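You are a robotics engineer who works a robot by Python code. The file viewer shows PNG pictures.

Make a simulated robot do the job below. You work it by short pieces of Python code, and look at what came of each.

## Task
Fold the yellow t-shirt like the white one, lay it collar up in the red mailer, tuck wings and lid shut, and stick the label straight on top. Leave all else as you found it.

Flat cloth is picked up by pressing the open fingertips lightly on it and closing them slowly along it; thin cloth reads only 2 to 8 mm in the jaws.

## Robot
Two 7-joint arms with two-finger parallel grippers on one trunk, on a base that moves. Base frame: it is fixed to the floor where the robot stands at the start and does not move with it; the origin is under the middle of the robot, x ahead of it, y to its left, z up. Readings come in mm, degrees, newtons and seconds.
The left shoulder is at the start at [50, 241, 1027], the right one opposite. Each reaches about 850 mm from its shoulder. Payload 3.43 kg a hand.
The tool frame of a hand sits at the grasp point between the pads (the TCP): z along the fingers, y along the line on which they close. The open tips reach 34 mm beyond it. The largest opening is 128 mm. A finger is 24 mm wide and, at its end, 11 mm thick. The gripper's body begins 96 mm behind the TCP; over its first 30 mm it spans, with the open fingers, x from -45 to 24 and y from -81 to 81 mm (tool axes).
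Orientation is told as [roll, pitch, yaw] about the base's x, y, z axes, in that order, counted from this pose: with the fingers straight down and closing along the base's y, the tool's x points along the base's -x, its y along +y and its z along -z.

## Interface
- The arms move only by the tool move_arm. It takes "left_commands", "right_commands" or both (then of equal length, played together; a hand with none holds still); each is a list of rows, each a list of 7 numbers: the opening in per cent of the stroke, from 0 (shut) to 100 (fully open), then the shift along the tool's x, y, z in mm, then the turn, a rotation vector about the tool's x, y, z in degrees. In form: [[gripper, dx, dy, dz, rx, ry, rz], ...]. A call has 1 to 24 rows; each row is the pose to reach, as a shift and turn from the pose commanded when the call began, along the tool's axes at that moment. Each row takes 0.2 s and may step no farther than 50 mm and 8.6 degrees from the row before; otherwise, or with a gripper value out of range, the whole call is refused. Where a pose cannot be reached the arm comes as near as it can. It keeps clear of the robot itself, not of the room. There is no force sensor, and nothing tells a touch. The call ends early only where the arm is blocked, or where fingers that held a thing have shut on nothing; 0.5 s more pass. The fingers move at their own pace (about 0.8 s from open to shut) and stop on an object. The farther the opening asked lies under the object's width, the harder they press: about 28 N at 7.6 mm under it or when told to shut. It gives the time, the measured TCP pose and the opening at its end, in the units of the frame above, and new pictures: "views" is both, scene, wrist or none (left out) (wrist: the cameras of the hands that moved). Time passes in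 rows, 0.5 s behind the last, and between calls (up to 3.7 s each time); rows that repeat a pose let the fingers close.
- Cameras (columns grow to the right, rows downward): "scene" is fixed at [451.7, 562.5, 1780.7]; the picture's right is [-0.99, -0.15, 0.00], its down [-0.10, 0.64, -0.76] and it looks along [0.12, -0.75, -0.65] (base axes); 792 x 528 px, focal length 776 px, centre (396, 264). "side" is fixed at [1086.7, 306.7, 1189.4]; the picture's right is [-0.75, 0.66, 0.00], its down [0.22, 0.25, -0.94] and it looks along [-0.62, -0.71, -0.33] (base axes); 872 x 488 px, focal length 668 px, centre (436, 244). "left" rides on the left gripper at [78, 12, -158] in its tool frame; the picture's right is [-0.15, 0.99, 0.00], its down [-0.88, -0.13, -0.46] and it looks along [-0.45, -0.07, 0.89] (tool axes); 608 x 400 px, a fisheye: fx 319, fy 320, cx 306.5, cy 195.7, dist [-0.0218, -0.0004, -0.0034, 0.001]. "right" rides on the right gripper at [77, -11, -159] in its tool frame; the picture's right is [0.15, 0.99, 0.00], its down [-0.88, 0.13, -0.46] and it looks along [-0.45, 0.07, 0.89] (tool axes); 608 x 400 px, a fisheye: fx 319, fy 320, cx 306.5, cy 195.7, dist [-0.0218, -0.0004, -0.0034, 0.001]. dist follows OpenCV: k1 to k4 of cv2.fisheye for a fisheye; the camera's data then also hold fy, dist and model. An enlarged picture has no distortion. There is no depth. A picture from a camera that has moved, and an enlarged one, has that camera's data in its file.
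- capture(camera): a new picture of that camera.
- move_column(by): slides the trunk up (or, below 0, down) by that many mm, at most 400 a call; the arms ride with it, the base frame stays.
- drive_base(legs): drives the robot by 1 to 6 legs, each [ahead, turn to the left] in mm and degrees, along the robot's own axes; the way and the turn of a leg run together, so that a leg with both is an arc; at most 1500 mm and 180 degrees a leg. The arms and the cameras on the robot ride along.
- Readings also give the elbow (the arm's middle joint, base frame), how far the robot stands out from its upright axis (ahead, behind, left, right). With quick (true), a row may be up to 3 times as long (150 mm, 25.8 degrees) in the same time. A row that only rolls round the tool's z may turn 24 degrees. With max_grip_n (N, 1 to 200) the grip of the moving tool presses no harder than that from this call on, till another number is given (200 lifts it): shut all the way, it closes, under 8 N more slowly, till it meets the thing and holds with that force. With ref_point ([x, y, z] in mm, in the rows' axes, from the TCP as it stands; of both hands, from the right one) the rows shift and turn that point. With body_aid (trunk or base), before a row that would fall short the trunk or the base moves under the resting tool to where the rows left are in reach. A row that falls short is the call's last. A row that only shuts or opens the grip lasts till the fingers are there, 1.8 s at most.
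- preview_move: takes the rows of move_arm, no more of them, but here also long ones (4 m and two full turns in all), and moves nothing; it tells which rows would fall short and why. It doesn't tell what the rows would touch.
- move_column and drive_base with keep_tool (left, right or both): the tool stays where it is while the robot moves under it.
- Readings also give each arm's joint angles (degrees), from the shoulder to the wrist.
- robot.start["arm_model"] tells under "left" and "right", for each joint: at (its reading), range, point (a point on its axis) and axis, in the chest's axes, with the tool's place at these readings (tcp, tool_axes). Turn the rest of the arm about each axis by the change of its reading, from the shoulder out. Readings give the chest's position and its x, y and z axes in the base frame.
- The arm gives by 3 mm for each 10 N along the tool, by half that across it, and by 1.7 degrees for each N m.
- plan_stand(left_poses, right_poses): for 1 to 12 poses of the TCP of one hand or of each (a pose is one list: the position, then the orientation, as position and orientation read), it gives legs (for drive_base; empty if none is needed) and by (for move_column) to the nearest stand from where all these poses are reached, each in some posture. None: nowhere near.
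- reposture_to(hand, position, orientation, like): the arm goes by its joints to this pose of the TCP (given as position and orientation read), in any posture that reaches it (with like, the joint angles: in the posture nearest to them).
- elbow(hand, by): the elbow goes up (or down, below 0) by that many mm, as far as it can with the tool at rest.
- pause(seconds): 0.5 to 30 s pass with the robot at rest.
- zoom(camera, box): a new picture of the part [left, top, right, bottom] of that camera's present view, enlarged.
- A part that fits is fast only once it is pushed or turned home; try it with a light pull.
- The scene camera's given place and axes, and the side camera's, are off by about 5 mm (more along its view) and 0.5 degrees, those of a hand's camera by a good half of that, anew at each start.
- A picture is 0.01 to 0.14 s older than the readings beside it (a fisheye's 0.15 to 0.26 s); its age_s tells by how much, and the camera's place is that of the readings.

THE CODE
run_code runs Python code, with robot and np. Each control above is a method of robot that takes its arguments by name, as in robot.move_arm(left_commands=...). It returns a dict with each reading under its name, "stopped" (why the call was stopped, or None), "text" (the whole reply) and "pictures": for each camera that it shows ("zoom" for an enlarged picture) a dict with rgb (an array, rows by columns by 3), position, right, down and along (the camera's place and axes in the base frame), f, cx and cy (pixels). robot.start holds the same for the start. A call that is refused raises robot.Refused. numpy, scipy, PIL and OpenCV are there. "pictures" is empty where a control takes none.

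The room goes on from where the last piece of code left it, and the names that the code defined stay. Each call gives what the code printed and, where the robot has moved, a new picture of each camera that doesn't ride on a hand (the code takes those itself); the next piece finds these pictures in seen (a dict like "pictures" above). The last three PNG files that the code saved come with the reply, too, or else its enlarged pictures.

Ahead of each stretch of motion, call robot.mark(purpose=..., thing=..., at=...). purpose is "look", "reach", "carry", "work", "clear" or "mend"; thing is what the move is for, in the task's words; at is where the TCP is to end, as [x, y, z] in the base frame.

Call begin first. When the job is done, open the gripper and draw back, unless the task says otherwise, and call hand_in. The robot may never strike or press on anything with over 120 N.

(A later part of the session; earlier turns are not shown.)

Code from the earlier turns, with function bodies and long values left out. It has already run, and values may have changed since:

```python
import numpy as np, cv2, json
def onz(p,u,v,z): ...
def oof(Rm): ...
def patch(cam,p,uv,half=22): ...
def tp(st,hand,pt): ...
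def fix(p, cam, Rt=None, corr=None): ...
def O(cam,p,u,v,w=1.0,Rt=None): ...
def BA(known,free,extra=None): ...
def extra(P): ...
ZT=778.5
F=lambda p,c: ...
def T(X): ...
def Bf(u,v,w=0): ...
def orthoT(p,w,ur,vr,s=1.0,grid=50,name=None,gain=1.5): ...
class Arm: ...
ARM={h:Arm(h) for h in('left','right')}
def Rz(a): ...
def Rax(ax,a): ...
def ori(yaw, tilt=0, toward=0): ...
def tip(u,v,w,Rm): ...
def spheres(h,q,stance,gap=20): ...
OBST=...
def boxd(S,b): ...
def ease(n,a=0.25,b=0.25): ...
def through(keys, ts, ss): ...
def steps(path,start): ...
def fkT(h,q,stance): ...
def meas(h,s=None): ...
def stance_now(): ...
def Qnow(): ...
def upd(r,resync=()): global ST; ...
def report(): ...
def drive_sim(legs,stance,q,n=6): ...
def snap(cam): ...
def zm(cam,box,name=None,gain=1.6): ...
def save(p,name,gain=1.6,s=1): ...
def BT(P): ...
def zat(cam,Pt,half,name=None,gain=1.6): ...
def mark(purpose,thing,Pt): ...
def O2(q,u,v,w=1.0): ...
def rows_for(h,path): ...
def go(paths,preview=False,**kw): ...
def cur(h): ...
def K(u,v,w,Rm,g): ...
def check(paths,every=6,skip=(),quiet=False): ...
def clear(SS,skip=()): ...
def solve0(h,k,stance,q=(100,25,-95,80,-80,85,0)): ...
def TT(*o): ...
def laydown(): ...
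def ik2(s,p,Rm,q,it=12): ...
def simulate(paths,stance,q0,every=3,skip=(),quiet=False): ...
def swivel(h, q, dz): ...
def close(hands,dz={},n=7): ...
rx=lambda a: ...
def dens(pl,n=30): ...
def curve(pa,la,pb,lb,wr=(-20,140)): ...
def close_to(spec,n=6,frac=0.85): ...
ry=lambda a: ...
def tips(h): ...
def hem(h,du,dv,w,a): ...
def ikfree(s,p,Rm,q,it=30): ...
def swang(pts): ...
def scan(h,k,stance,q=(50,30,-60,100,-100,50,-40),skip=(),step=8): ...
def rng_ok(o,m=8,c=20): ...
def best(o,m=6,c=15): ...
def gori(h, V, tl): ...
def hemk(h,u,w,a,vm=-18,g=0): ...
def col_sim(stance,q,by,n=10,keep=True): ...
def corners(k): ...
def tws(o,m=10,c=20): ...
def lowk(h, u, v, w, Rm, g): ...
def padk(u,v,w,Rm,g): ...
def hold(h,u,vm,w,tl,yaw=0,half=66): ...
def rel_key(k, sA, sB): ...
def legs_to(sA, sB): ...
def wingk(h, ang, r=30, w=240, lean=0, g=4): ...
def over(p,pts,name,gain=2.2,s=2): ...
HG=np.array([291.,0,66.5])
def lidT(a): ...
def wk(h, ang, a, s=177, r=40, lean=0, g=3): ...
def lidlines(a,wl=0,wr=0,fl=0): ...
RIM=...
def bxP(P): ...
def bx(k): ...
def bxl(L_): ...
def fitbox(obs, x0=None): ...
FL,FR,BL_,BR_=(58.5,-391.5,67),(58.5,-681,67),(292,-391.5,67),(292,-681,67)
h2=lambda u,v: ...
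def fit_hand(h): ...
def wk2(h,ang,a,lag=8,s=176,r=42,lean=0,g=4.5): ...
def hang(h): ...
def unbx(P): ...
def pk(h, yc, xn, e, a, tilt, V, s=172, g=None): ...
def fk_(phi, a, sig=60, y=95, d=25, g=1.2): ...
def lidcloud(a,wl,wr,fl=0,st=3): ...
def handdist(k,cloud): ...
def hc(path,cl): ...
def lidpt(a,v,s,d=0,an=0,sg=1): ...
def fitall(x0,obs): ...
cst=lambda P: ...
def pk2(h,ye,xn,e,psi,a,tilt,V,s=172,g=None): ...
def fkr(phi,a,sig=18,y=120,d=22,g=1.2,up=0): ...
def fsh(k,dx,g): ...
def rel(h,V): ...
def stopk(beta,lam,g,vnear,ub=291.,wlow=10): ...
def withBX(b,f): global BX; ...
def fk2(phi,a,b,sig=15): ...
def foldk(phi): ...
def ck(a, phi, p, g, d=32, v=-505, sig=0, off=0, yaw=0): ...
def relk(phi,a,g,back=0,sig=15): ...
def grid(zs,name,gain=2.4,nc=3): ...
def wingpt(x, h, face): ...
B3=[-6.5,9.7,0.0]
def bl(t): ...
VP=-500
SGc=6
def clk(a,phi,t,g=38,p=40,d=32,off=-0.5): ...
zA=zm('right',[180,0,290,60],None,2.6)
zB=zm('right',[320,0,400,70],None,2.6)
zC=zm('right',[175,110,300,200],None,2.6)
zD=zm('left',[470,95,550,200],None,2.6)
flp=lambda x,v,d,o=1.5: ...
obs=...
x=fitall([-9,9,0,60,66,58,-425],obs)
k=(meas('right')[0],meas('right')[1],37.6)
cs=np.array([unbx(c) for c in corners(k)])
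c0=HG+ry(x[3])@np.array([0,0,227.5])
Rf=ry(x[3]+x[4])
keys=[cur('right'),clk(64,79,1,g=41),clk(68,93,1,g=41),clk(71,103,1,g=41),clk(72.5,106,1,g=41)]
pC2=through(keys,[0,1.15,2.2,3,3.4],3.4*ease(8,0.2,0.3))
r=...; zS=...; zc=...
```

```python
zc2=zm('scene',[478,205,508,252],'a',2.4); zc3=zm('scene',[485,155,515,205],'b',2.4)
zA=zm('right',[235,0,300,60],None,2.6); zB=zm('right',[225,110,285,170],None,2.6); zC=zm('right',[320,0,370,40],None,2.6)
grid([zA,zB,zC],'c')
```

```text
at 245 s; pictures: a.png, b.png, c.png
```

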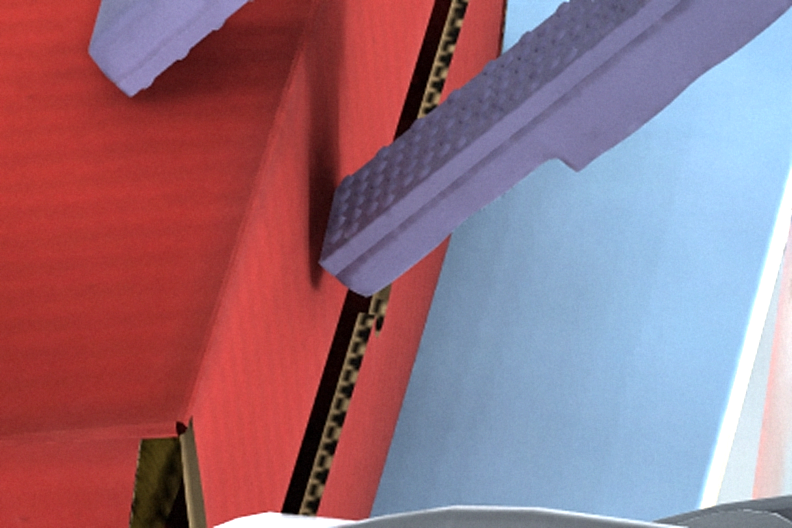

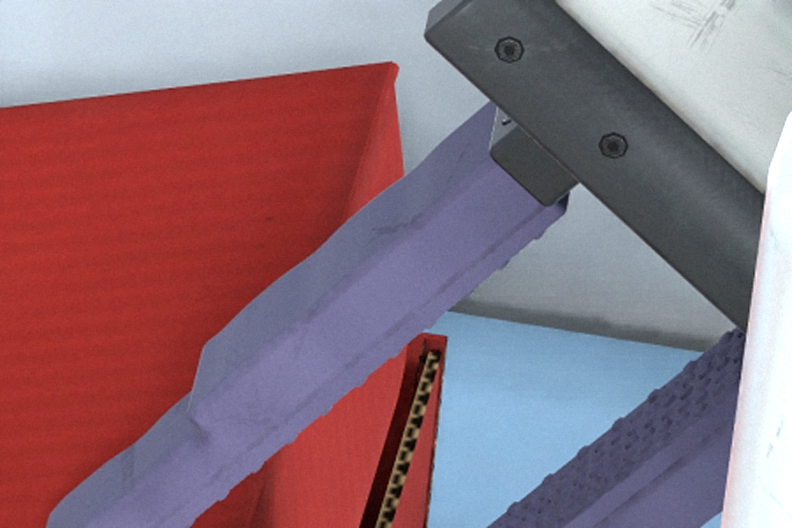

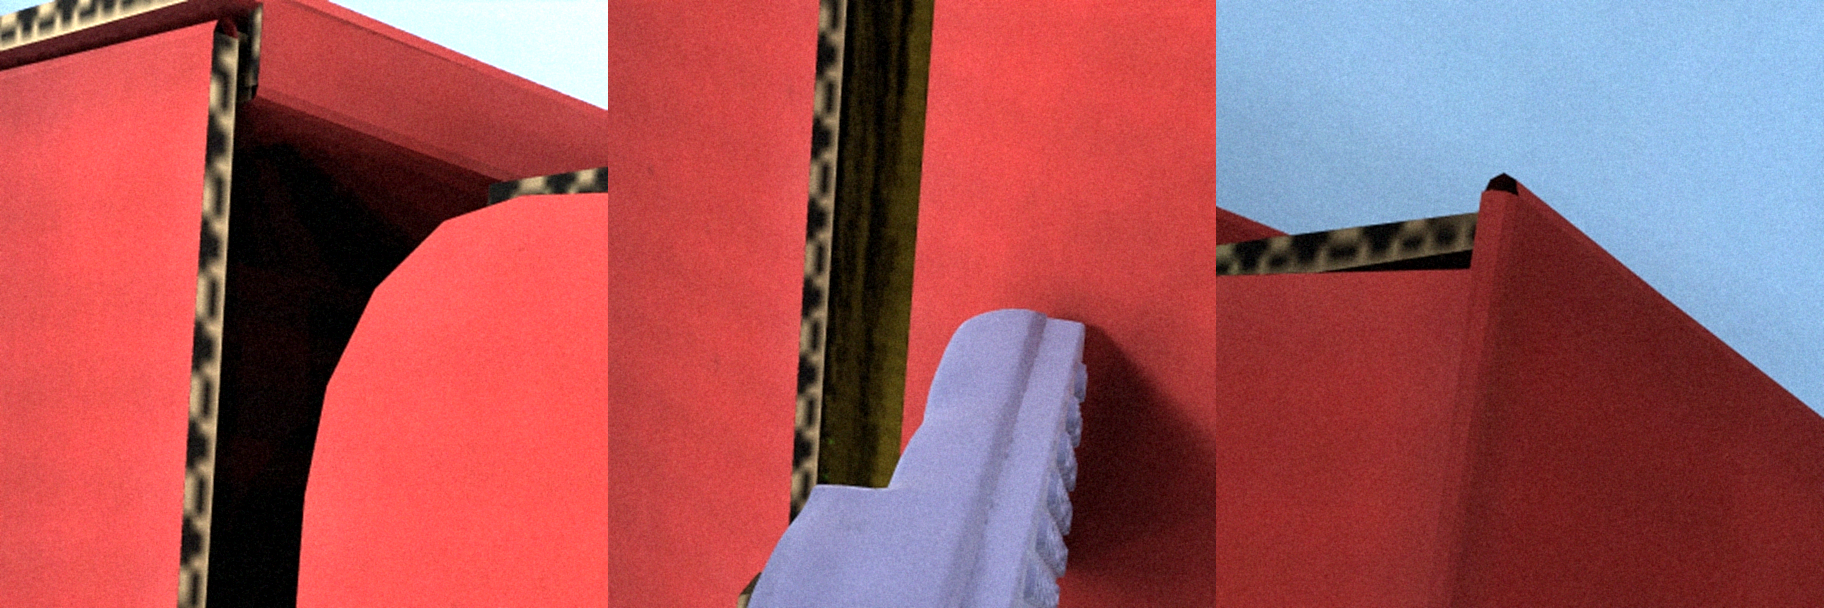

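```python
def du_at(z,rim,fl,dw):
    a=T(onz(z,*rim,ZT+67)); b=T(onz(z,*fl,ZT+67+dw)); return b[0]-a[0],a
for dw in(6,8,10,12,14):
    print(dw,[np.round(du_at(z,r_,f_,dw)[0],1) for z,r_,f_ in((zc2,(322,440),(303,440)),(zc2,(304,500),(286,500)),(zc3,(387,490),(371,490)),(zB,(230,200),(312,200)),(zA,(213,500),(305,500)))])
print([du_at(z,r_,f_,0)[1].round(1) for z,r_,f_ in((zc2,(322,440),(303,440)),(zc3,(387,490),(371,490)),(zB,(230,200),(312,200)),(zA,(213,500),(305,500)))])
```

```text
6 [np.float64(2.0), np.float64(1.8), np.float64(1.9), np.float64(5.3), np.float64(5.6)]
8 [np.float64(1.7), np.float64(1.5), np.float64(1.5), np.float64(4.0), np.float64(4.3)]
10 [np.float64(1.3), np.float64(1.1), np.float64(1.2), np.float64(2.8), np.float64(3.1)]
12 [np.float64(1.0), np.float64(0.8), np.float64(0.8), np.float64(1.5), np.float64(1.8)]
14 [np.float64(0.6), np.float64(0.4), np.float64(0.4), np.float64(0.2), np.float64(0.5)]
[array([  57.2, -477.2,   67. ]), array([  59.3, -616.5,   67. ]), array([  56.7, -477.2,   67. ]), array([  55.5, -423. ,   67. ])]
at 245 s; pictures: none, as the robot has not moved
```

```python
B4=[-3.0,9.7,0.0]
def cl4(a,p,phi=106,b=B4): return withBX(b,lambda:ck(a,phi,p,41,d=32,v=VP,sig=SGc,off=-0.5))
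def upB(k):
    Rm=k[1]; e=Rm[:,1]*np.sign(Rm[2,1]); return k[0]+34*Rm[:,2]+e*k[2]/2
def bk(u,w,p,g,v=None):
    Rm=ry(p)@ori(-90,SGc,90); e=Rm[:,1]*np.sign(Rm[2,1]); t=np.array([u,VP+9.7,w+12*abs(Rm[2,0])])-e*g/2
    return K(*t,Rm,g)
def onlid(a,s,du): # point on the lid's top, s behind the crease
    P=HG+ry(a)@np.array([1.5,0,227.5-s]); return P[0]+du,P[2]
k1=cl4(73.2,40.6); k2=cl4(76,43); k3=cl4(78.6,45)
for k in(cur('right'),k1,k2,k3): print(upB(k).round(1),corners(k)[:,2].min().round(1))
print(onlid(72.5,26,-3),onlid(78.6,28,-3))
k4=bk(*onlid(80.2,28,-6),36,50); k5=bk(*onlid(85,28,-6.5),32,55); k6=bk(*onlid(90.6,28,-6.5),30,56)
for k in(k4,k5,k6): print(upB(k).round(1),corners(k)[corners(k)[:,2].argmin()].round(1))
pC3=through([cur('right'),k1,k2,k3,k4,k5,k6],[0,1.5,3,4.5,7,9.3,12],np.r_[1:12,11.7,12])
q,w,e=check({'right':pC3},every=3,skip=('box',))
wallc=withBX([-3.5,9.7,0],lambda:np.array([bxP([u,v,w]) for u in(60,) for v in np.arange(-560,-440,2) for w in np.arange(20,66,1.5)]))
print([round(min(handdist(k,wallc)),1) for k in pC3],[round(k[2]) for k in pC3])
r=go({'right':pC3},True)
```

```text
[  96.3 -490.3  129.3] 94.9
[  99.1 -490.3  127. ] 92.2
[  96.5 -490.3  117.5] 81.1
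[  94.7 -490.3  108.4] 70.8
(np.float64(96.2770931234887), np.float64(128.52279402623338)) (np.float64(92.73238667353519), np.float64(107.40304616756828))
[  88.7 -490.3  102.9] [  40.1 -502.2   66.1]
[  85.9 -490.3   86.4] [  30.6 -502.2   50.4]
[  85.  -490.3   67. ] [  27.6 -502.2   32.4]
right 13 max step [8.7 3.6]
0  r e0/0 q[  37   65  -58  132 -135   53  -55] el[-357 -659  329] [(57, 'l.body-box'), (59, 'r.upper-wall')]
3  r e0/0 q[  31   67  -59  131 -144   44  -52] el[-373 -654  325] [(57, 'l.body-box'), (64, 'r.upper-wall')]
6  r e0/0 q[  37   65  -60  130 -134   54  -56] el[-355 -657  325] [(57, 'l.body-box'), (61, 'r.upper-wall')]
9  r e0/0 q[  37   62  -62  128 -131   58  -58] el[-345 -656  317] [(57, 'l.body-box'), (62, 'r.upper-wall')]
12  r e0/0 q[  37   61  -63  126 -132   58  -58] el[-341 -654  311] [(57, 'l.body-box'), (64, 'r.upper-wall')]
worst (57, 'l.body-box') ik err 0.0
[np.float64(27.3), np.float64(23.2), np.float64(14.8), np.float64(6.9), np.float64(3.4), np.float64(6.3), np.float64(9.2), np.float64(10.8), np.float64(14.3), np.float64(16.0), np.float64(17.1), np.float64(17.7), np.float64(17.9)] [41, 41, 41, 41, 42, 46, 50, 53, 55, 55, 56, 56, 56]
preview: every row is in reach
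at 245 s; pictures: scene, side
```

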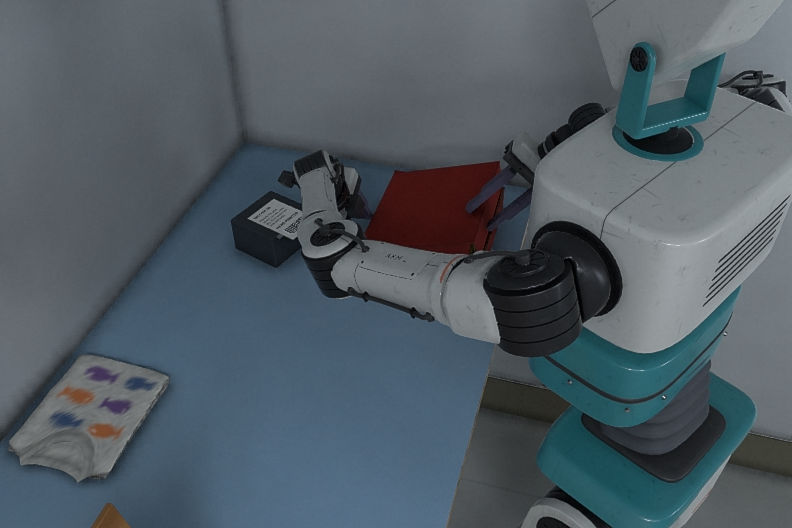

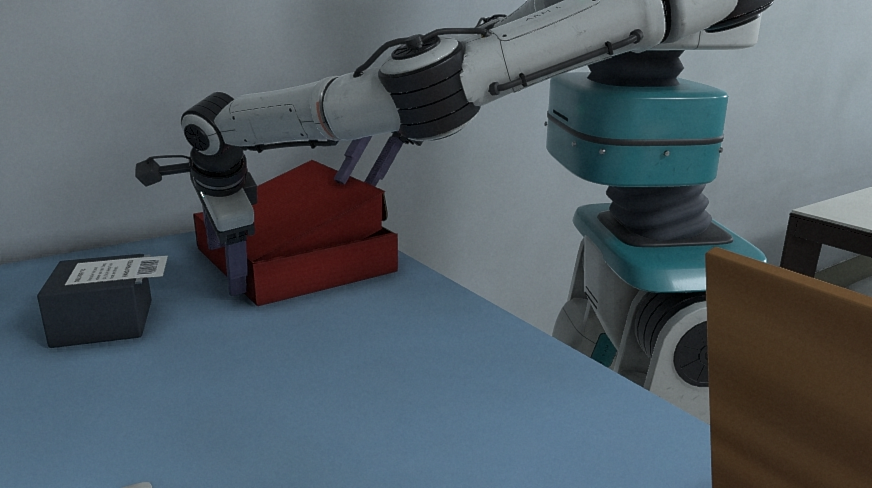

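```python
mark('work','lid of the red mailer',pC3[-1][0])
r=go({'right':pC3})
BX=list(B3)
pr=snap('right')
over(pr,bxl(RIM)+bxl(lidlines(90,91,90,90)[:1]),'b',1.8,2)
zS=zm('side',[240,195,420,310],'a',2.0); zc=zm('scene',[370,150,540,265],'c',2.2)
```

```text
EXTRA ["right joints allow a turn about the tool's z of: [290.0, -160.0]"]
t 248.1 stopped None stance [-231.3 -137.5  -29.3  438.5]
left tip [ 296.8 -465.8   33.5] meas-cmd [-0.1  0.2  0.1] rot [-0.  -0.2 -0.2] gap 85.0 q [ 69   7 -80  43 -89  58  56] el [192. -80. 330.]
right tip [  61.1 -490.    53.3] meas-cmd [0.2 0.3 0.2] rot [-0.2 -0.3  0.1] gap 56.3 q [  38   61  -64  126 -132   58  -58] el [-340. -655.  314.]
at 248 s; pictures: scene, side, b.png, a.png, c.png
```

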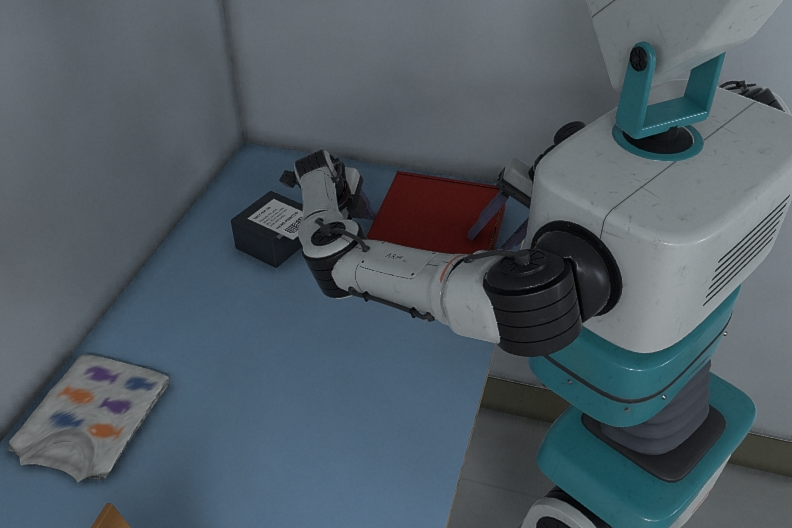

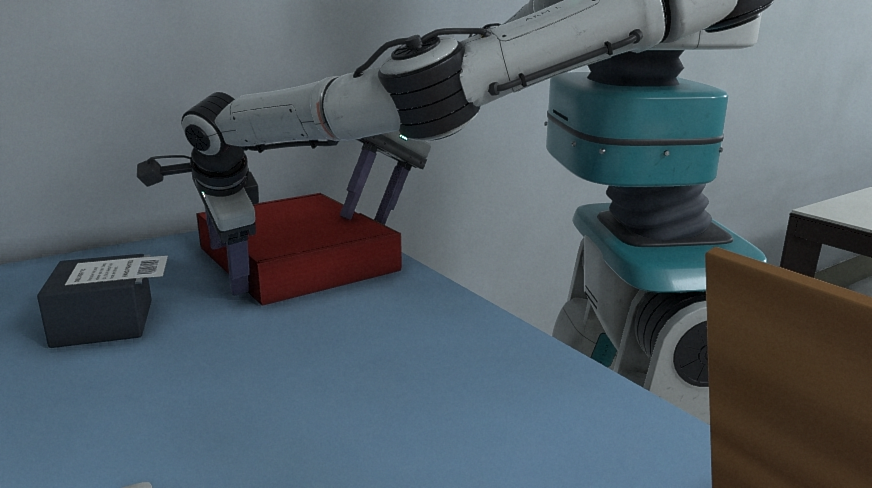

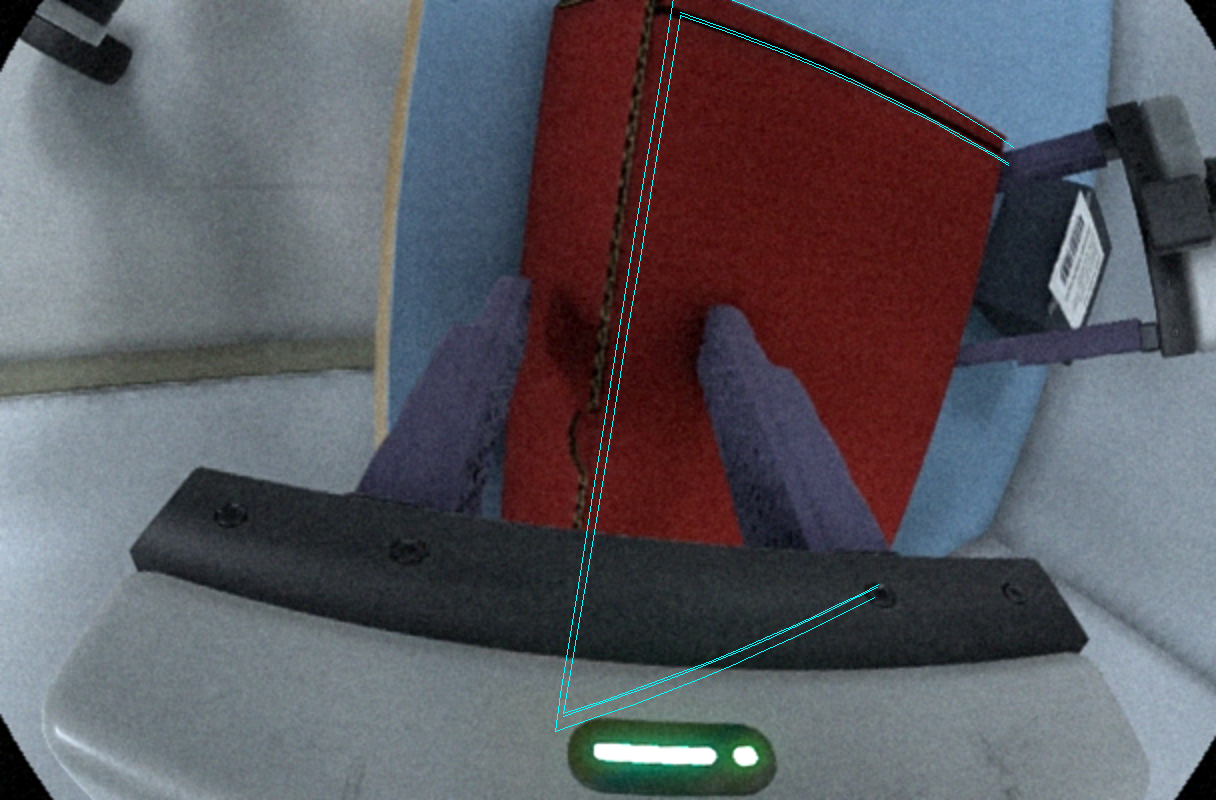

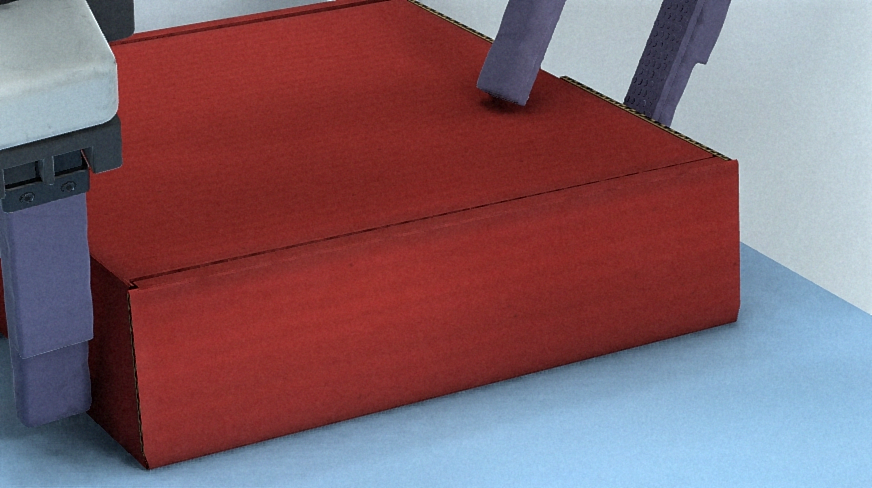

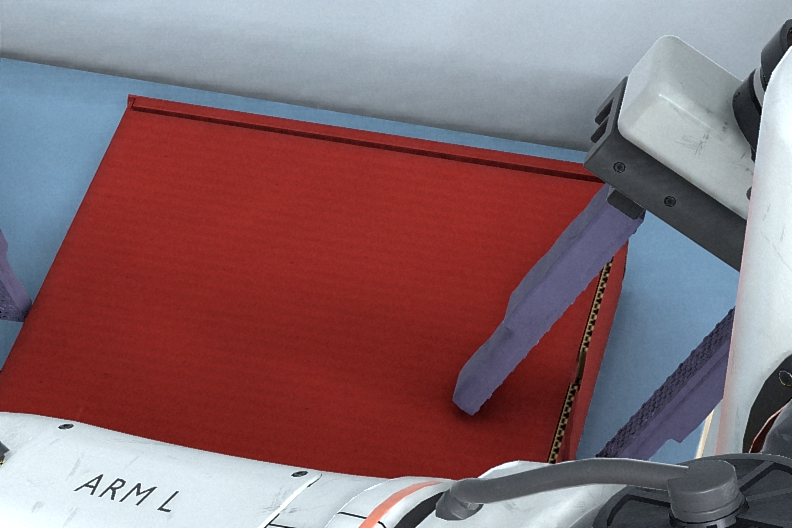

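```python
LS=zm('side',[30,235,180,320],'a',1.8); LS2=zm('side',[120,245,180,295],'b',1.8); LC=zm('scene',[228,185,318,270],'c',2.0)
```

```text
at 248 s; pictures: a.png, b.png, c.png
```

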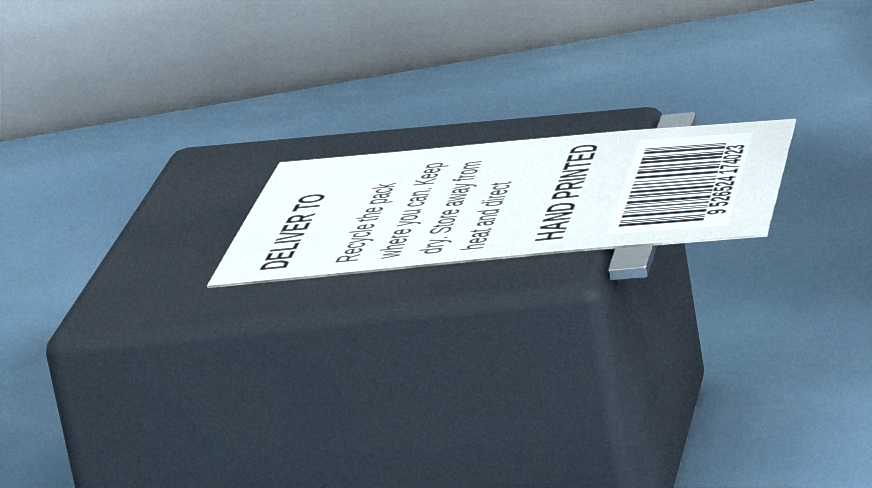

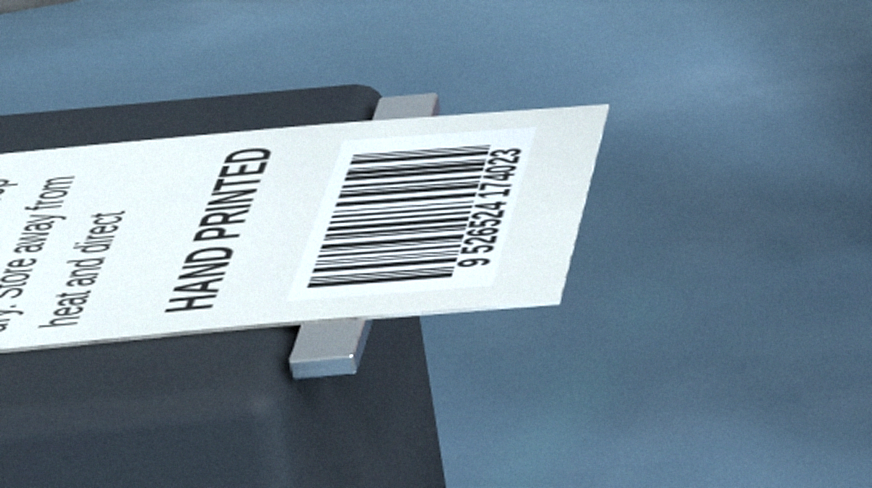

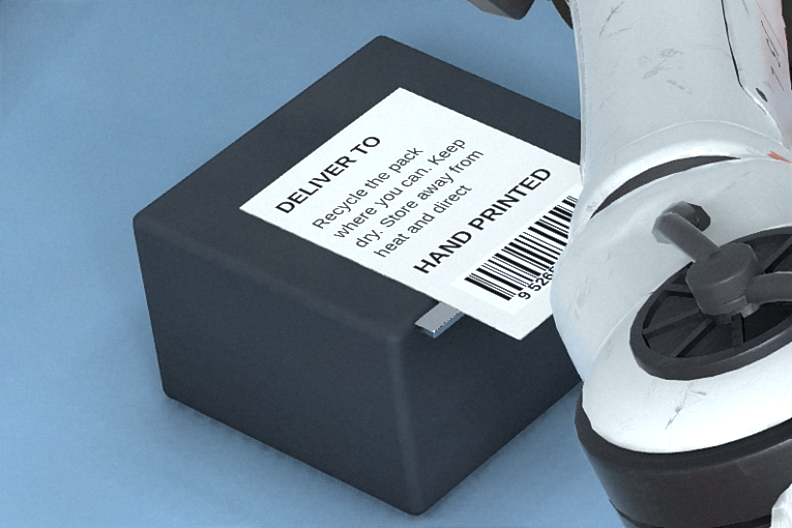

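```python
pl=snap('left'); pr=snap('right')
LL=zm('left',[100,0,320,60],None,2.0); LR=zm('right',[480,75,580,185],None,2.0)
grid([LL,LR],'a',2.0,2)
for n,a,b in(('TL',(207,286),(238,210)),('TR',(280,162),(400,88)),('BL',(767,237),(521,340))):
    print(n,TT((LS,*a),(LC,*b)))
print('bar',TT((LS,649,267),(LC,433,332)),TT((LS,609,270),(LC,416,324)))
```

```text
TL (array([ 516.1, -413.4,   77.5]), [0.1, 0.1])
TR (array([ 492.6, -486.5,   77.6]), [0.0, 0.0])
BL (array([ 407.7, -380.1,   75.6]), [0.0, 0.0])
bar (array([ 434. , -374.9,   76.5]), [0.4, 0.4]) (array([ 441.3, -378.3,   76. ]), [0.2, 0.2])
at 248 s; pictures: a.png
```

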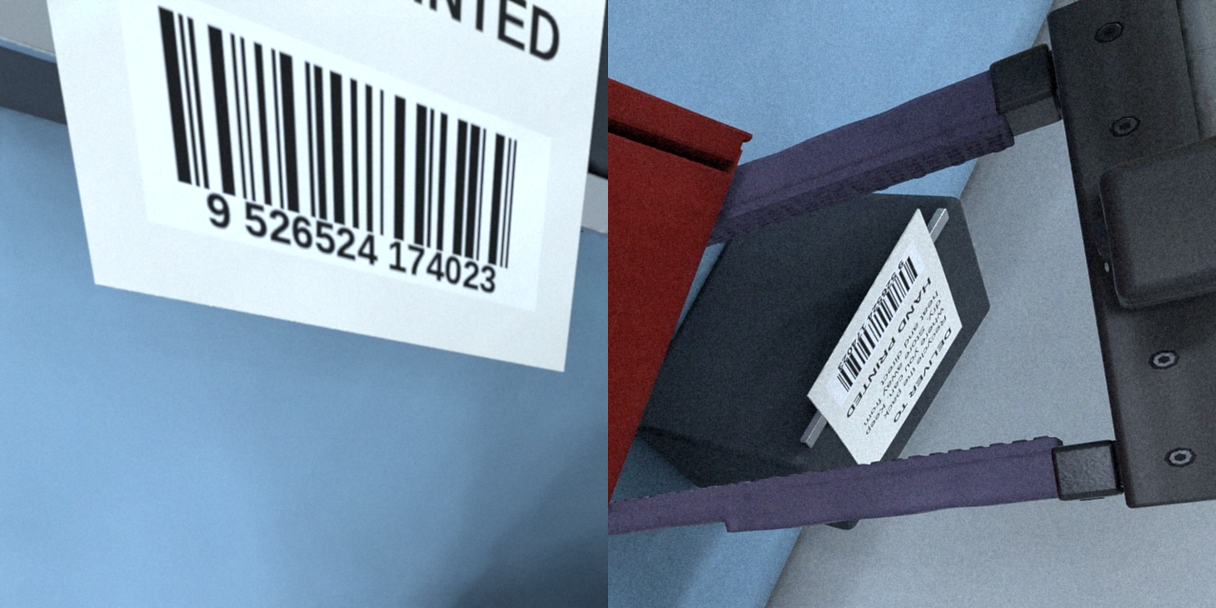

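```python
g=LS['rgb'].astype(float).mean(2)
def edge(col,r0,r1,rise):
    p=g[r0:r1,col-1:col+2].mean(1); lo,hi=p.min(),p.max(); th=hi-0.25*(hi-lo)
    idx=np.where(p>th)[0]; i=idx[0] if rise else idx[-1]
    j=i-1 if rise else i+1
    return r0+i+(j-i)*(p[i]-th)/(p[i]-p[j])
xs=np.arange(225,760,15); y=np.array([edge(c,int(286-(c-207)*49/560)-7,int(286-(c-207)*49/560)+7,False) for c in xs])
c=np.polyfit(xs[xs<560],y[xs<560],1); print(np.c_[xs,np.round(y-np.polyval(c,xs),2)].T.round(1))
xs=np.arange(295,790,15); y=np.array([edge(c,int(162-(c-280)*43/516)-7,int(162-(c-280)*43/516)+7,True) for c in xs])
c=np.polyfit(xs[xs<620],y[xs<620],1); print(np.c_[xs,np.round(y-np.polyval(c,xs),2)].T.round(1))
print(LS['f']/np.linalg.norm(BT([440,-400,77])-LS['position']))
print('BL',TT((LS,767,237),(LL,96,284),(LR,920-608,209)),'BR',TT((LS,796,119),(LL,565,372),(LR,807-608,396)))
```

```text
[[225.  240.  255.  270.  285.  300.  315.  330.  345.  360.  375.  390.  405.  420.  435.  450.  465.  480.  495.  510.  525.  540.  555.  570.  585.  600.
  615.  630.  645.  660.  675.  690.  705.  720.  735.  750. ]
 [ -0.1   0.2  -0.3   0.   -0.2   0.2  -0.    0.2  -0.1   0.2   0.    0.3  -0.1  -0.   -0.2   0.1  -0.2   0.   -0.2   0.2   0.1   0.1  -0.1   0.3   0.8   0.7
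    0.6   1.    1.5   3.9   4.4   4.6   4.7   5.1   5.6   5.8]]
[[295.  310.  325.  340.  355.  370.  385.  400.  415.  430.  445.  460.  475.  490.  505.  520.  535.  550.  565.  580.  595.  610.  625.  640.  655.  670.
  685.  700.  715.  730.  745.  760.  775. ]
 [ -0.2   0.   -0.2  -0.    0.2  -0.1   0.2   0.4  -0.1   0.3  -0.1   0.1  -0.1  -0.1   0.1  -0.3   0.    0.1  -0.1   0.2  -0.2   0.    0.4   0.7   0.8   1.4
    1.8   2.    2.1   2.4   2.7   3.    3.4]]
4.042715872736812
BL (array([ 406.9, -381.2,   74.4]), [0.9, 1.2, 1.0]) BR (array([ 383.2, -453.5,   74.2]), [1.7, 1.5, 1.1])
at 248 s; pictures: none, as the robot has not moved
```

```python
OBST['box']=([52,-672,0],[286,-382,68])
HL=-17.8; PN=np.array([395.3,-417.0,75.2])
def labk(Pn,hl,th,sig,dep=18,lat=12,g=1,dz=0):
    # hand on the label's free end; Pn = middle of the free edge when the label lies level
    t=np.array(Pn,float)+Rz(hl)@[dep,lat,dz]
    return K(*t,Rz(hl)@ry(90-th)@ori(-90,sig,90),g)
def scan2(h,k,stance,skip=(),seeds=None):
    s=ARM[h];C=Rz(stance[2]);o=np.array([stance[0],stance[1],stance[3]]);p=C.T@(k[0]-o);Rm=C.T@k[1]
    q,e=ikfree(s,p,Rm,np.array([40,50,-50,100,-100,50,-40.]),120)
    if e>1e-3: return []
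    out=[]
    for sg in(1,-1):
        qq=q.copy();prev=None
        for i in range(70):
            pp,RR,pts,axs=s.fk(qq); J=np.r_[np.cross(axs,pp-pts).T/300,axs.T]; n=np.linalg.svd(J)[2][-1]
            n=n*(sg*np.sign(n[np.argmax(np.abs(n))]) if prev is None else np.sign(n@prev)); prev=n
            a=swang(pts)
            if a<-30 or a>150: break
            for qb in(qq,qq+[0,0,0,0,180,-2*qq[5],180]):
                qw=(qb+180)%360-180; m=np.minimum(qw-s.rng[:,0],s.rng[:,1]-qw).min()
                out.append((a,m,clear({h:spheres(h,qw,stance,k[2])},skip)[0],qw))
            qq,e=ikfree(s,p,Rm,qq+n*7)
    return sorted(out,key=lambda x:x[0])
def show(o,step=20):
    last={}
    for a,m,c,q in o:
        b=q[5]>0
        if m>3 and (b not in last or a-last[b]>=step): last[b]=a; print('   sw',round(a),'m',round(m),c,np.round(q).astype(int))
S0=stance_now()
PL=np.array([169.5-57,-526.4,67.])
for dz in(0,-80):
    S=(*S0[:3],S0[3]+dz)
    for n,k in(('pick',labk(PN,HL,12,-20)),('place',labk(PL,0,12,-20,dz=13))):
        print(dz,n); show(scan2('right',k,S,skip=('box','disp')))
```

```text
0 pick
0 place
   sw -30 m 4 (-32, 'r.fore-trunk') [ -25  -19    3  115 -131   22 -161]
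   sw -30 m 4 (-32, 'r.fore-trunk') [-25 -19   3 115  49 -22  19]
   sw -9 m 22 (23, 'r.fore-trunk') [-24  -1  -8 115   4 -12  77]
   sw -1 m 6 (31, 'r.body-table') [-23   5 -13 115 158  13 -72]
   sw 12 m 29 (31, 'r.body-table') [-20  15 -20 115 -46 -20 139]
   sw 22 m 29 (31, 'r.body-table') [-16  23 -27 115 126  26 -26]
   sw 34 m 7 (31, 'r.body-table') [-10  32 -37 115 -57 -35 165]
   sw 43 m 29 (31, 'r.body-table') [ -5  37 -45 115 122  41  -8]
   sw 65 m 29 (31, 'r.body-table') [ 16  47 -72 115 125  57   6]
   sw 75 m 3 (31, 'r.body-table') [  29   48  -86  115  -53  -64 -169]
   sw 88 m 29 (31, 'r.body-table') [  45   47 -106  115  131   73   19]
   sw 99 m 17 (31, 'r.body-table') [  56   44 -120  115  -45  -79 -155]
   sw 110 m 14 (31, 'r.body-table') [  66   38 -133  115  140   86   33]
-80 pick
   sw 31 m 3 (21, 'r.body-table') [ 44 -20 -59  46 129  64  -6]
   sw 53 m 6 (21, 'r.body-table') [ 53 -17 -77  46 147  70   1]
   sw 80 m 3 (22, 'r.body-table') [  64  -16  -99   46  -11  -74 -169]
   sw 102 m 4 (22, 'r.body-table') [  72  -19 -116   46    6  -74 -160]
-80 place
   sw -26 m 5 (-27, 'r.fore-trunk') [ -25  -18   -2  129 -159   31 -132]
   sw -26 m 5 (-27, 'r.fore-trunk') [-25 -18  -2 129  21 -31  48]
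   sw -6 m 15 (25, 'r.fore-trunk') [-23   0 -11 129  -4 -28  85]
   sw 9 m 5 (31, 'r.body-table') [-19  13 -18 129 159  31 -68]
   sw 15 m 15 (30, 'r.body-table') [-17  18 -21 129 -27 -34 122]
   sw 30 m 15 (31, 'r.body-table') [-11  30 -31 129 144  41 -39]
   sw 38 m 15 (31, 'r.body-table') [ -6  36 -37 129 -39 -45 150]
   sw 53 m 15 (31, 'r.body-table') [  6  46 -52 129 138  54 -16]
   sw 75 m 15 (31, 'r.body-table') [ 35  53 -84 129 138  68   1]
   sw 90 m 4 (31, 'r.body-table') [  56   52 -108  129  -39  -77 -168]
   sw 96 m 15 (31, 'r.body-table') [  64   50 -117  129  143   80   16]
   sw 111 m 12 (31, 'r.body-table') [  79   42 -135  129  -33  -88 -153]
   sw 119 m 5 (31, 'r.body-table') [  85   37 -142  129  151   92   33]
at 248 s; pictures: none, as the robot has not moved
```

```python
for c in(600,625,650): 
    P=T(onz(LS,c,162-(c-280)*43/516,ZT+77.5)); print(c,(Rz(-HL)@(P-PN)).round(1))
for uv in((695,113),(660,115),(649,267),(609,270)): print('bar',(Rz(-HL)@(T(onz(LS,*uv,ZT+76.3))-PN)).round(1))
HIN=PN+Rz(HL)@[32,0,0]; HIN[2]=76.4
def pinch(th,sig,back,g,lat=0,dep=19,H=None,hl=None,d=(0,0,0)):
    H=HIN if H is None else H; hl=HL if hl is None else hl
    R1=Rz(hl)@ry(90-th); t=H+R1@np.array([0,lat,32-dep])+Rz(hl)@np.array(d,float); Rm=R1@ori(-90,sig,90)
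    return K(*(t-back*Rm[:,2]),Rm,g)
def lay(th,sig,u,w,g=0,v=-526.4): return K(u,v,w,ry(90-th)@ori(-90,sig,90),g)
kW=K(300,-250,235,Rax([1,0,0],-28)@ry(-3)@ori(180),0)
kSt=cur('left'); kS1=(kSt[0]-55*kSt[1][:,2]+[8,0,0],kSt[1],70)
S0=stance_now(); Q0=Qnow()
for sig in(8,15,22):
    kc=cur('right'); kup=(kc[0]+[-4,0,62],ry(36)@ori(-90,7,90),56)
    kmid=K(235,-455,150,Rz(-9)@ry(48)@ori(-90,(7+sig)/2,90),56)
    pre=pinch(33,sig,45,56); pk=pinch(33,sig,0,56)
    p1=through([kc,kup,kmid,pre],[0,3,8,12],12*ease(14,0.15,0.25))
    pl1=through([kSt,kS1,kW],[0,2.5,8],8*ease(8,0.2,0.3))
    peel=pinch(33,sig,0,0,d=(15,0,75))
    p2=through([pre,pk,peel,lay(22,sig,270,175,v=-480),lay(12,sig,135,130),lay(12,sig,131,80)],[0,1,2,4,6,7],np.linspace(0.3,7,24))
    print('sig',sig); q,w,e=simulate({'right':p1+p2,'left':pl1+[kW]*30},S0,Q0,4,skip=('box','disp'))
```

```text
600 [ 44.  -34.9   2.3]
625 [ 38.4 -34.7   2.3]
650 [ 32.8 -34.6   2.3]
bar [ 24.3 -48.3   1.1]
bar [ 32.3 -49.2   1.1]
bar [23.7 52.1  1.1]
bar [32.  51.4  1.1]
sig 8
0  l e0/0 q[ 70   7 -79  44 -89  59  56] el[195 -77 334] r e0/0 q[  38   62  -63  127 -131   58  -57] el[-344 -656  319] [(62, 'r.upper-wall'), (68, 'l.body-box')]
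4  l e0/0 q[ 77  33 -78  80 -89  68  71] el[236  50 383] r e0/0 q[  40   65  -58  134 -133   57  -52] el[-350 -661  333] [(57, 'r.upper-wall'), (121, 'r.cam-trunk')]
8  l e0/0 q[ 82  53 -73 100 -83  75  74] el[221 157 416] r e0/0 q[  48   34  -61  112 -151   63  -44] el[-204 -610  266] [(108, 'r.upper-wall'), (111, 'r.body-box')]
12  l e0/0 q[ 82  53 -73 100 -83  75  74] el[221 157 416] r e0/0 q[  74   15 -102   82 -164   47   -2] el[ -79 -567  352] [(52, 'r.body-box'), (75, 'l.finger-r.cam')]
16  l e0/0 q[ 82  53 -73 100 -83  75  74] el[221 157 416] r e0/0 q[  77    5 -112   65 -162   37    6] el[ -46 -525  361] [(22, 'r.body-box'), (59, 'l.finger-r.cam')]
20  l e0/0 q[ 82  53 -73 100 -83  75  74] el[221 157 416] r e0/0 q[  86    6 -111   68 -150   38   -1] el[ -41 -534  412] [(39, 'l.finger-r.cam'), (97, 'r.body-box')]
24  l e0/0 q[ 82  53 -73 100 -83  75  74] el[221 157 416] r e0/0 q[  60   30  -78   94 -163   38  -31] el[-159 -611  305] [(91, 'r.body-box'), (107, 'r.upper-wall')]
28  l e0/0 q[ 82  53 -73 100 -83  75  74] el[221 157 416] r e0/0 q[  41   50  -63  112 -163   25  -43] el[-289 -642  284] [(76, 'r.body-box'), (76, 'r.upper-wall')]
32  l e0/0 q[ 82  53 -73 100 -83  75  74] el[221 157 416] r e0/0 q[   5   57  -35  117 -162    8  -58] el[-403 -609  262] [(59, 'r.body-box'), (100, 'r.body-table')]
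36  l e0/0 q[ 82  53 -73 100 -83  75  74] el[221 157 416] r e0/0 q[  -3   53  -33  109 -164   -3  -63] el[-416 -586  242] [(50, 'r.body-table'), (51, 'r.body-box')]
37  l e0/0 q[ 82  53 -73 100 -83  75  74] el[221 157 416] r e0/0 q[  -2   51  -34  106 -164   -5  -65] el[-414 -581  235] [(35, 'r.body-table'), (48, 'r.body-box')]
worst (22, 'r.body-box') ik err 0.1
sig 15
0  l e0/0 q[ 70   7 -79  44 -89  59  56] el[195 -77 334] r e0/0 q[  38   62  -63  127 -131   58  -57] el[-344 -656  319] [(62, 'r.upper-wall'), (68, 'l.body-box')]
4  l e0/0 q[ 77  33 -78  80 -89  68  71] el[236  50 383] r e0/0 q[  40   65  -58  133 -131   55  -53] el[-352 -662  335] [(56, 'r.upper-wall'), (122, 'r.cam-trunk')]
8  l e0/0 q[ 82  53 -73 100 -83  75  74] el[221 157 416] r e0/0 q[  48   36  -60  111 -146   59  -48] el[-214 -616  269] [(102, 'r.upper-wall'), (110, 'r.body-box')]
12  l e0/0 q[ 82  53 -73 100 -83  75  74] el[221 157 416] r e0/0 q[  47   15  -62   82 -163   45  -44] el[-137 -540  239] [(50, 'r.body-box'), (101, 'l.finger-r.cam')]
16  l e0/0 q[ 82  53 -73 100 -83  75  74] el[221 157 416] r e0/0 q[  55    9  -73   65 -162   34  -35] el[ -96 -526  267] [(20, 'r.body-box'), (81, 'l.finger-r.cam')]
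20  l e0/0 q[ 82  53 -73 100 -83  75  74] el[221 157 416] r e0/0 q[  63   10  -73   69 -152   40  -40] el[ -80 -540  306] [(66, 'l.finger-r.cam'), (95, 'r.body-box')]
24  l e0/0 q[ 82  53 -73 100 -83  75  74] el[221 157 416] r e0/0 q[  59   32  -74   91 -149   29  -46] el[-170 -616  301] [(90, 'r.body-box'), (102, 'r.upper-wall')]
28  l e0/0 q[ 82  53 -73 100 -83  75  74] el[221 157 416] r e0/0 q[  52   54  -75  107 -148   12  -51] el[-284 -658  320] [(60, 'r.upper-wall'), (75, 'r.body-box')]
32  l e0/0 q[ 82  53 -73 100 -83  75  74] el[221 157 416] r e0/0 q[  21   65  -53  112 -160   -3  -51] el[-384 -642  306] [(56, 'r.body-box'), (76, 'r.upper-wall')]
36  l e0/0 q[ 82  53 -73 100 -83  75  74] el[221 157 416] r e0/0 q[  10   60  -48  104 -163  -13  -56] el[-396 -622  277] [(48, 'r.body-box'), (48, 'r.body-table')]
37  l e0/0 q[ 82  53 -73 100 -83  75  74] el[221 157 416] r e0/0 q[  10   58  -49  101 -163  -14  -57] el[-392 -617  268] [(33, 'r.body-table'), (44, 'r.body-box')]
worst (20, 'r.body-box') ik err 0.1
sig 22
0  l e0/0 q[ 70   7 -79  44 -89  59  56] el[195 -77 334] r e0/0 q[  38   62  -63  127 -131   58  -57] el[-344 -656  319] [(62, 'r.upper-wall'), (68, 'l.body-box')]
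4  l e0/0 q[ 77  33 -78  80 -89  68  71] el[236  50 383] r e0/0 q[  40   66  -58  133 -130   54  -54] el[-354 -662  337] [(56, 'r.upper-wall'), (123, 'r.cam-trunk')]
8  l e0/0 q[ 82  53 -73 100 -83  75  74] el[221 157 416] r e0/0 q[  47   38  -59  109 -140   54  -53] el[-222 -622  273] [(96, 'r.upper-wall'), (108, 'r.body-box')]
12  l e0/0 q[ 82  53 -73 100 -83  75  74] el[221 157 416] r e0/0 q[  48   19  -61   80 -150   36  -55] el[-147 -555  244] [(46, 'r.body-box'), (114, 'r.body-table')]
16  l e0/0 q[ 82  53 -73 100 -83  75  74] el[221 157 416] r e0/0 q[  51   10  -64   63 -147   28  -59] el[-109 -524  251] [(17, 'r.body-box'), (85, 'r.body-table')]
20  l e0/0 q[ 82  53 -73 100 -83  75  74] el[221 157 416] r e0/0 q[  58   11  -63   67 -141   35  -60] el[ -92 -538  284] [(92, 'r.body-box'), (93, 'l.finger-r.cam')]
24  l e0/0 q[ 82  53 -73 100 -83  75  74] el[221 157 416] r e0/0 q[  54   31  -66   86 -123   25  -76] el[-178 -610  285] [(87, 'r.body-box'), (108, 'r.upper-wall')]
28  l e0/0 q[ 82  53 -73 100 -83  75  74] el[221 157 416] r e0/0 q[  49   53  -70  101  -81   12 -119] el[-284 -656  313] [(62, 'r.upper-wall'), (73, 'r.body-box')]
32  l e0/0 q[ 82  53 -73 100 -83  75  74] el[221 157 416] r e0/0 q[  10   57  -34  105  -50   21 -166] el[-388 -618  267] [(51, 'r.body-box'), (97, 'r.body-table')]
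36  l e0/0 q[ 82  53 -73 100 -83  75  74] el[221 157 416] r e0/0 q[  -4   40  -13   98  -63   36 -171] el[-398 -544  197] [(42, 'r.body-box'), (45, 'r.body-table')]
37  l e0/0 q[ 82  53 -73 100 -83  75  74] el[221 157 416] r e0/0 q[  -5   33   -8   95  -68   42 -171] el[-390 -518  177] [(29, 'r.body-table'), (39, 'r.body-box')]
worst (17, 'r.body-box') ik err 0.1
at 248 s; pictures: none, as the robot has not moved
```

```python
HIN=PN+Rz(HL)@[38,0,0]; HIN[2]=76.5
def pinch(th,sig,back,g,lat=0,dep=20,H=None,hl=None,d=(0,0,0)):
    H=HIN if H is None else H; hl=HL if hl is None else hl
    R1=Rz(hl)@ry(90-th); t=H+R1@np.array([0,lat,38-dep])+Rz(hl)@np.array(d,float); Rm=R1@ori(-90,sig,90)
    return K(*(t-back*Rm[:,2]),Rm,g)
SL=20; TL=35
kc=cur('right'); kup=(kc[0]+[-2,1,52],ry(34)@ori(-90,7,90),56)
kmid=K(215,-462,150,Rz(-8)@ry(46)@ori(-90,13,90),58)
pre=pinch(TL,SL,42,60); pk=pinch(TL,SL,0,60)
p1=through([kc,kup,kmid,pre],[0,2.6,7.5,12],12*ease(14,0.15,0.3))
pl1=through([kSt,kS1,kW],[0,2.3,8],8*ease(9,0.2,0.3))
q,w,e=check({'right':p1,'left':pl1},every=2,skip=('box','disp'))
BX=list(B3)
boxc=np.array([bxP([u,v,66.5]) for u in np.arange(59,292,4) for v in np.arange(-681,-391,4)]+[bxP([u,v,w]) for u in(60,290.5) for v in np.arange(-681,-391,4) for w in np.arange(3,66,3)])
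print('r',[round(min(handdist(k,boxc))) for k in p1+[pk]]); print('l',[round(min(handdist(k,boxc))) for k in pl1])
dispc=np.array([PN*[1,1,0]+Rz(HL)@[a,b,w] for a,w in[(25,75),(27,75),(30,75)]+[(33,w) for w in np.arange(5,75,3)] for b in np.arange(-50,52,2)])
labc=np.array([PN+Rz(HL)@[a,b,0] for a in np.arange(0,38,2) for b in np.arange(-38,39,2)])
print('disp',[round(min(handdist((pk[0],pk[1],g),dispc)),1) for g in(60,40,25,12,0)],'label',[round(min(handdist(pinch(TL,SL,b,60),labc))+1.5,1) for b in(42,30,20,10,0)])
print(corners(pk).round())
r=go({'right':p1,'left':pl1},True)
r=go({'right':p1+[pk,pinch(TL,SL,0,0,d=(15,0,75)),lay(35,SL,270,190,v=-480),lay(36,SL,170,160),lay(36,SL,131,78)]},True)
```

```text
right 14 max step [43.5  2.9]
left 9 max step [54.2  0.8]
0  l e0/0 q[ 70   7 -80  44 -89  59  57] el[195 -77 334] r e0/0 q[  38   62  -63  127 -131   58  -58] el[-343 -656  318] [(62, 'r.upper-wall'), (68, 'l.body-box')]
2  l e0/0 q[ 73  15 -79  55 -89  63  61] el[216 -40 353] r e0/0 q[  40   66  -60  132 -127   58  -57] el[-353 -662  336] [(56, 'r.upper-wall'), (119, 'l.body-disp')]
4  l e0/0 q[ 76  29 -78  75 -89  67  70] el[234  29 377] r e0/0 q[  42   62  -59  130 -129   57  -54] el[-336 -660  326] [(58, 'r.upper-wall'), (134, 'r.cam-trunk')]
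6  l e0/0 q[ 80  45 -75  93 -86  72  74] el[232 114 404] r e0/0 q[  46   48  -59  120 -134   58  -53] el[-270 -645  295] [(73, 'r.upper-wall'), (121, 'r.body-box')]
8  l e0/0 q[ 82  53 -73 100 -83  75  74] el[221 157 416] r e0/0 q[  48   36  -60  108 -140   55  -52] el[-214 -619  273] [(99, 'r.upper-wall'), (108, 'r.body-box')]
10  l e0/0 q[ 82  53 -73 100 -83  75  74] el[221 157 416] r e0/0 q[  49   24  -61   92 -147   47  -52] el[-165 -580  255] [(78, 'r.body-box'), (138, 'r.upper-wall')]
12  l e0/0 q[ 82  53 -73 100 -83  75  74] el[221 157 416] r e0/0 q[  49   17  -61   79 -150   40  -53] el[-135 -550  249] [(54, 'r.body-box'), (114, 'l.finger-r.cam')]
13  l e0/0 q[ 82  53 -73 100 -83  75  74] el[221 157 416] r e0/0 q[  50   15  -62   77 -151   39  -53] el[-130 -545  249] [(49, 'r.body-box'), (108, 'l.finger-r.cam')]
worst (49, 'r.body-box') ik err 0.1
r [8, 14, 23, 28, 35, 44, 50, 51, 48, 39, 34, 36, 38, 36, 14]
l [3, 11, 14, 34, 71, 115, 163, 197, 212]
disp [np.float64(20.2), np.float64(10.6), np.float64(4.2), np.float64(2.7), np.float64(2.7)] label [np.float64(24.1), np.float64(13.7), np.float64(7.5), np.float64(7.1), np.float64(7.1)]
[[ 401. -431.   60.]
 [ 395. -429.   51.]
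 [ 434. -441.  109.]
 [ 440. -443.  118.]
 [ 401. -407.   65.]
 [ 395. -405.   56.]
 [ 434. -418.  114.]
 [ 440. -420.  123.]]
preview: every row is in reach
preview: every row is in reach
at 248 s; pictures: scene, side
```

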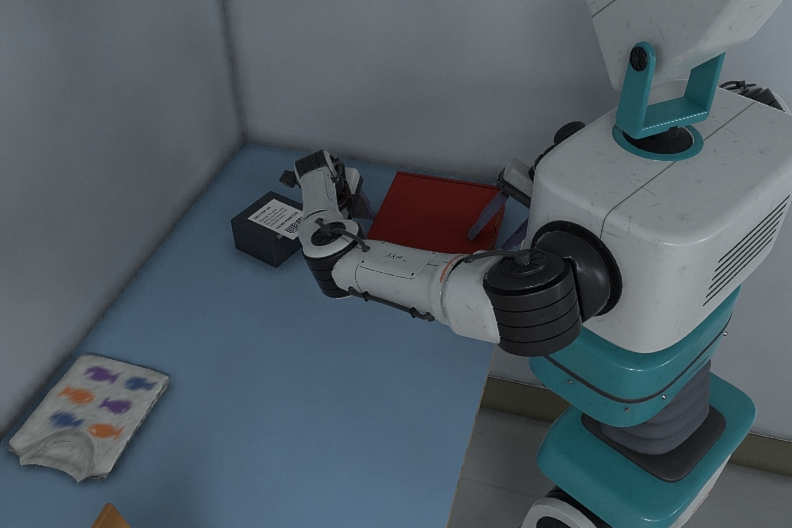

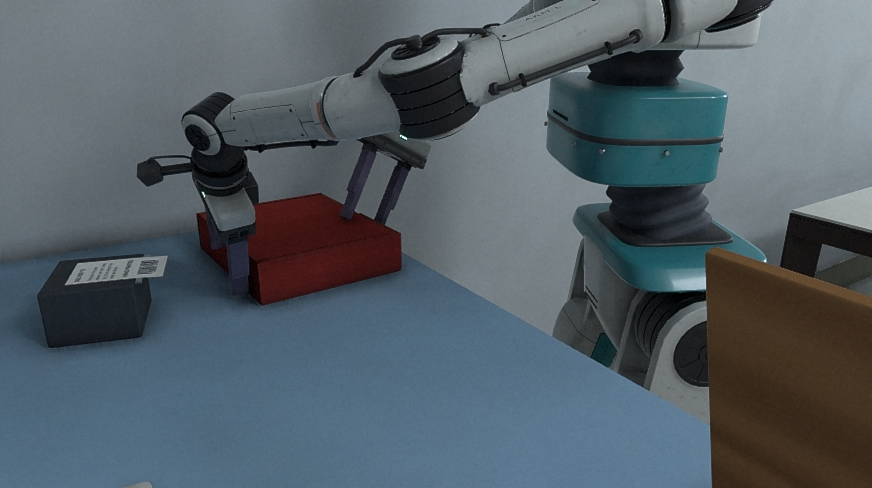

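```python
pl1=through([kSt,kS1,kW],[0,2.3,8],8*ease(11,0.2,0.3))
print(steps(pl1,cur('left')),check({'right':p1,'left':pl1},skip=('box','disp'),quiet=True)[1:])
mark('reach','label',p1[-1][0])
r=go({'right':p1,'left':pl1})
pr=snap('right'); pS=snap('side')
LAB=[[tuple(PN+Rz(HL)@[a,b,z]) for a,b,z in((0,-38,0),(0,38,0),(38,38,1.3),(114,38,2),(114,-38,2),(38,-38,1.3),(0,-38,0))]]
over(pr,LAB,'a',1.6,2)
zS=zm('side',[100,190,420,320],'b',1.9)
```

```text
right 14 max step [43.5  2.9]
left 11 max step [44.7  0.6]
(np.float64(44.687583449400414), np.float64(0.6473884680250784)) ((49, 'r.body-box'), np.float64(0.050082775913905975))
EXTRA ["left joints allow a turn about the tool's z of: [240.0, -100.0]", "right joints allow a turn about the tool's z of: [270.0, -180.0]"]
t 251.4 stopped None stance [-231.2 -137.5  -29.3  438.5]
left tip [ 300.2 -250.2  235.3] meas-cmd [ 0.1 -0.3  0.3] rot [ 0.1 -0.1  0.2] gap 0.0 q [ 82  53 -72 100 -83  75  75] el [221. 155. 414.]
right tip [ 382.1 -427.   109.8] meas-cmd [-0.2  0.9  0.4] rot [-0.   0.1 -0. ] gap 59.0 q [  49   15  -61   77 -151   39  -53] el [-130. -544.  248.]
at 251 s; pictures: scene, side, a.png, b.png
```

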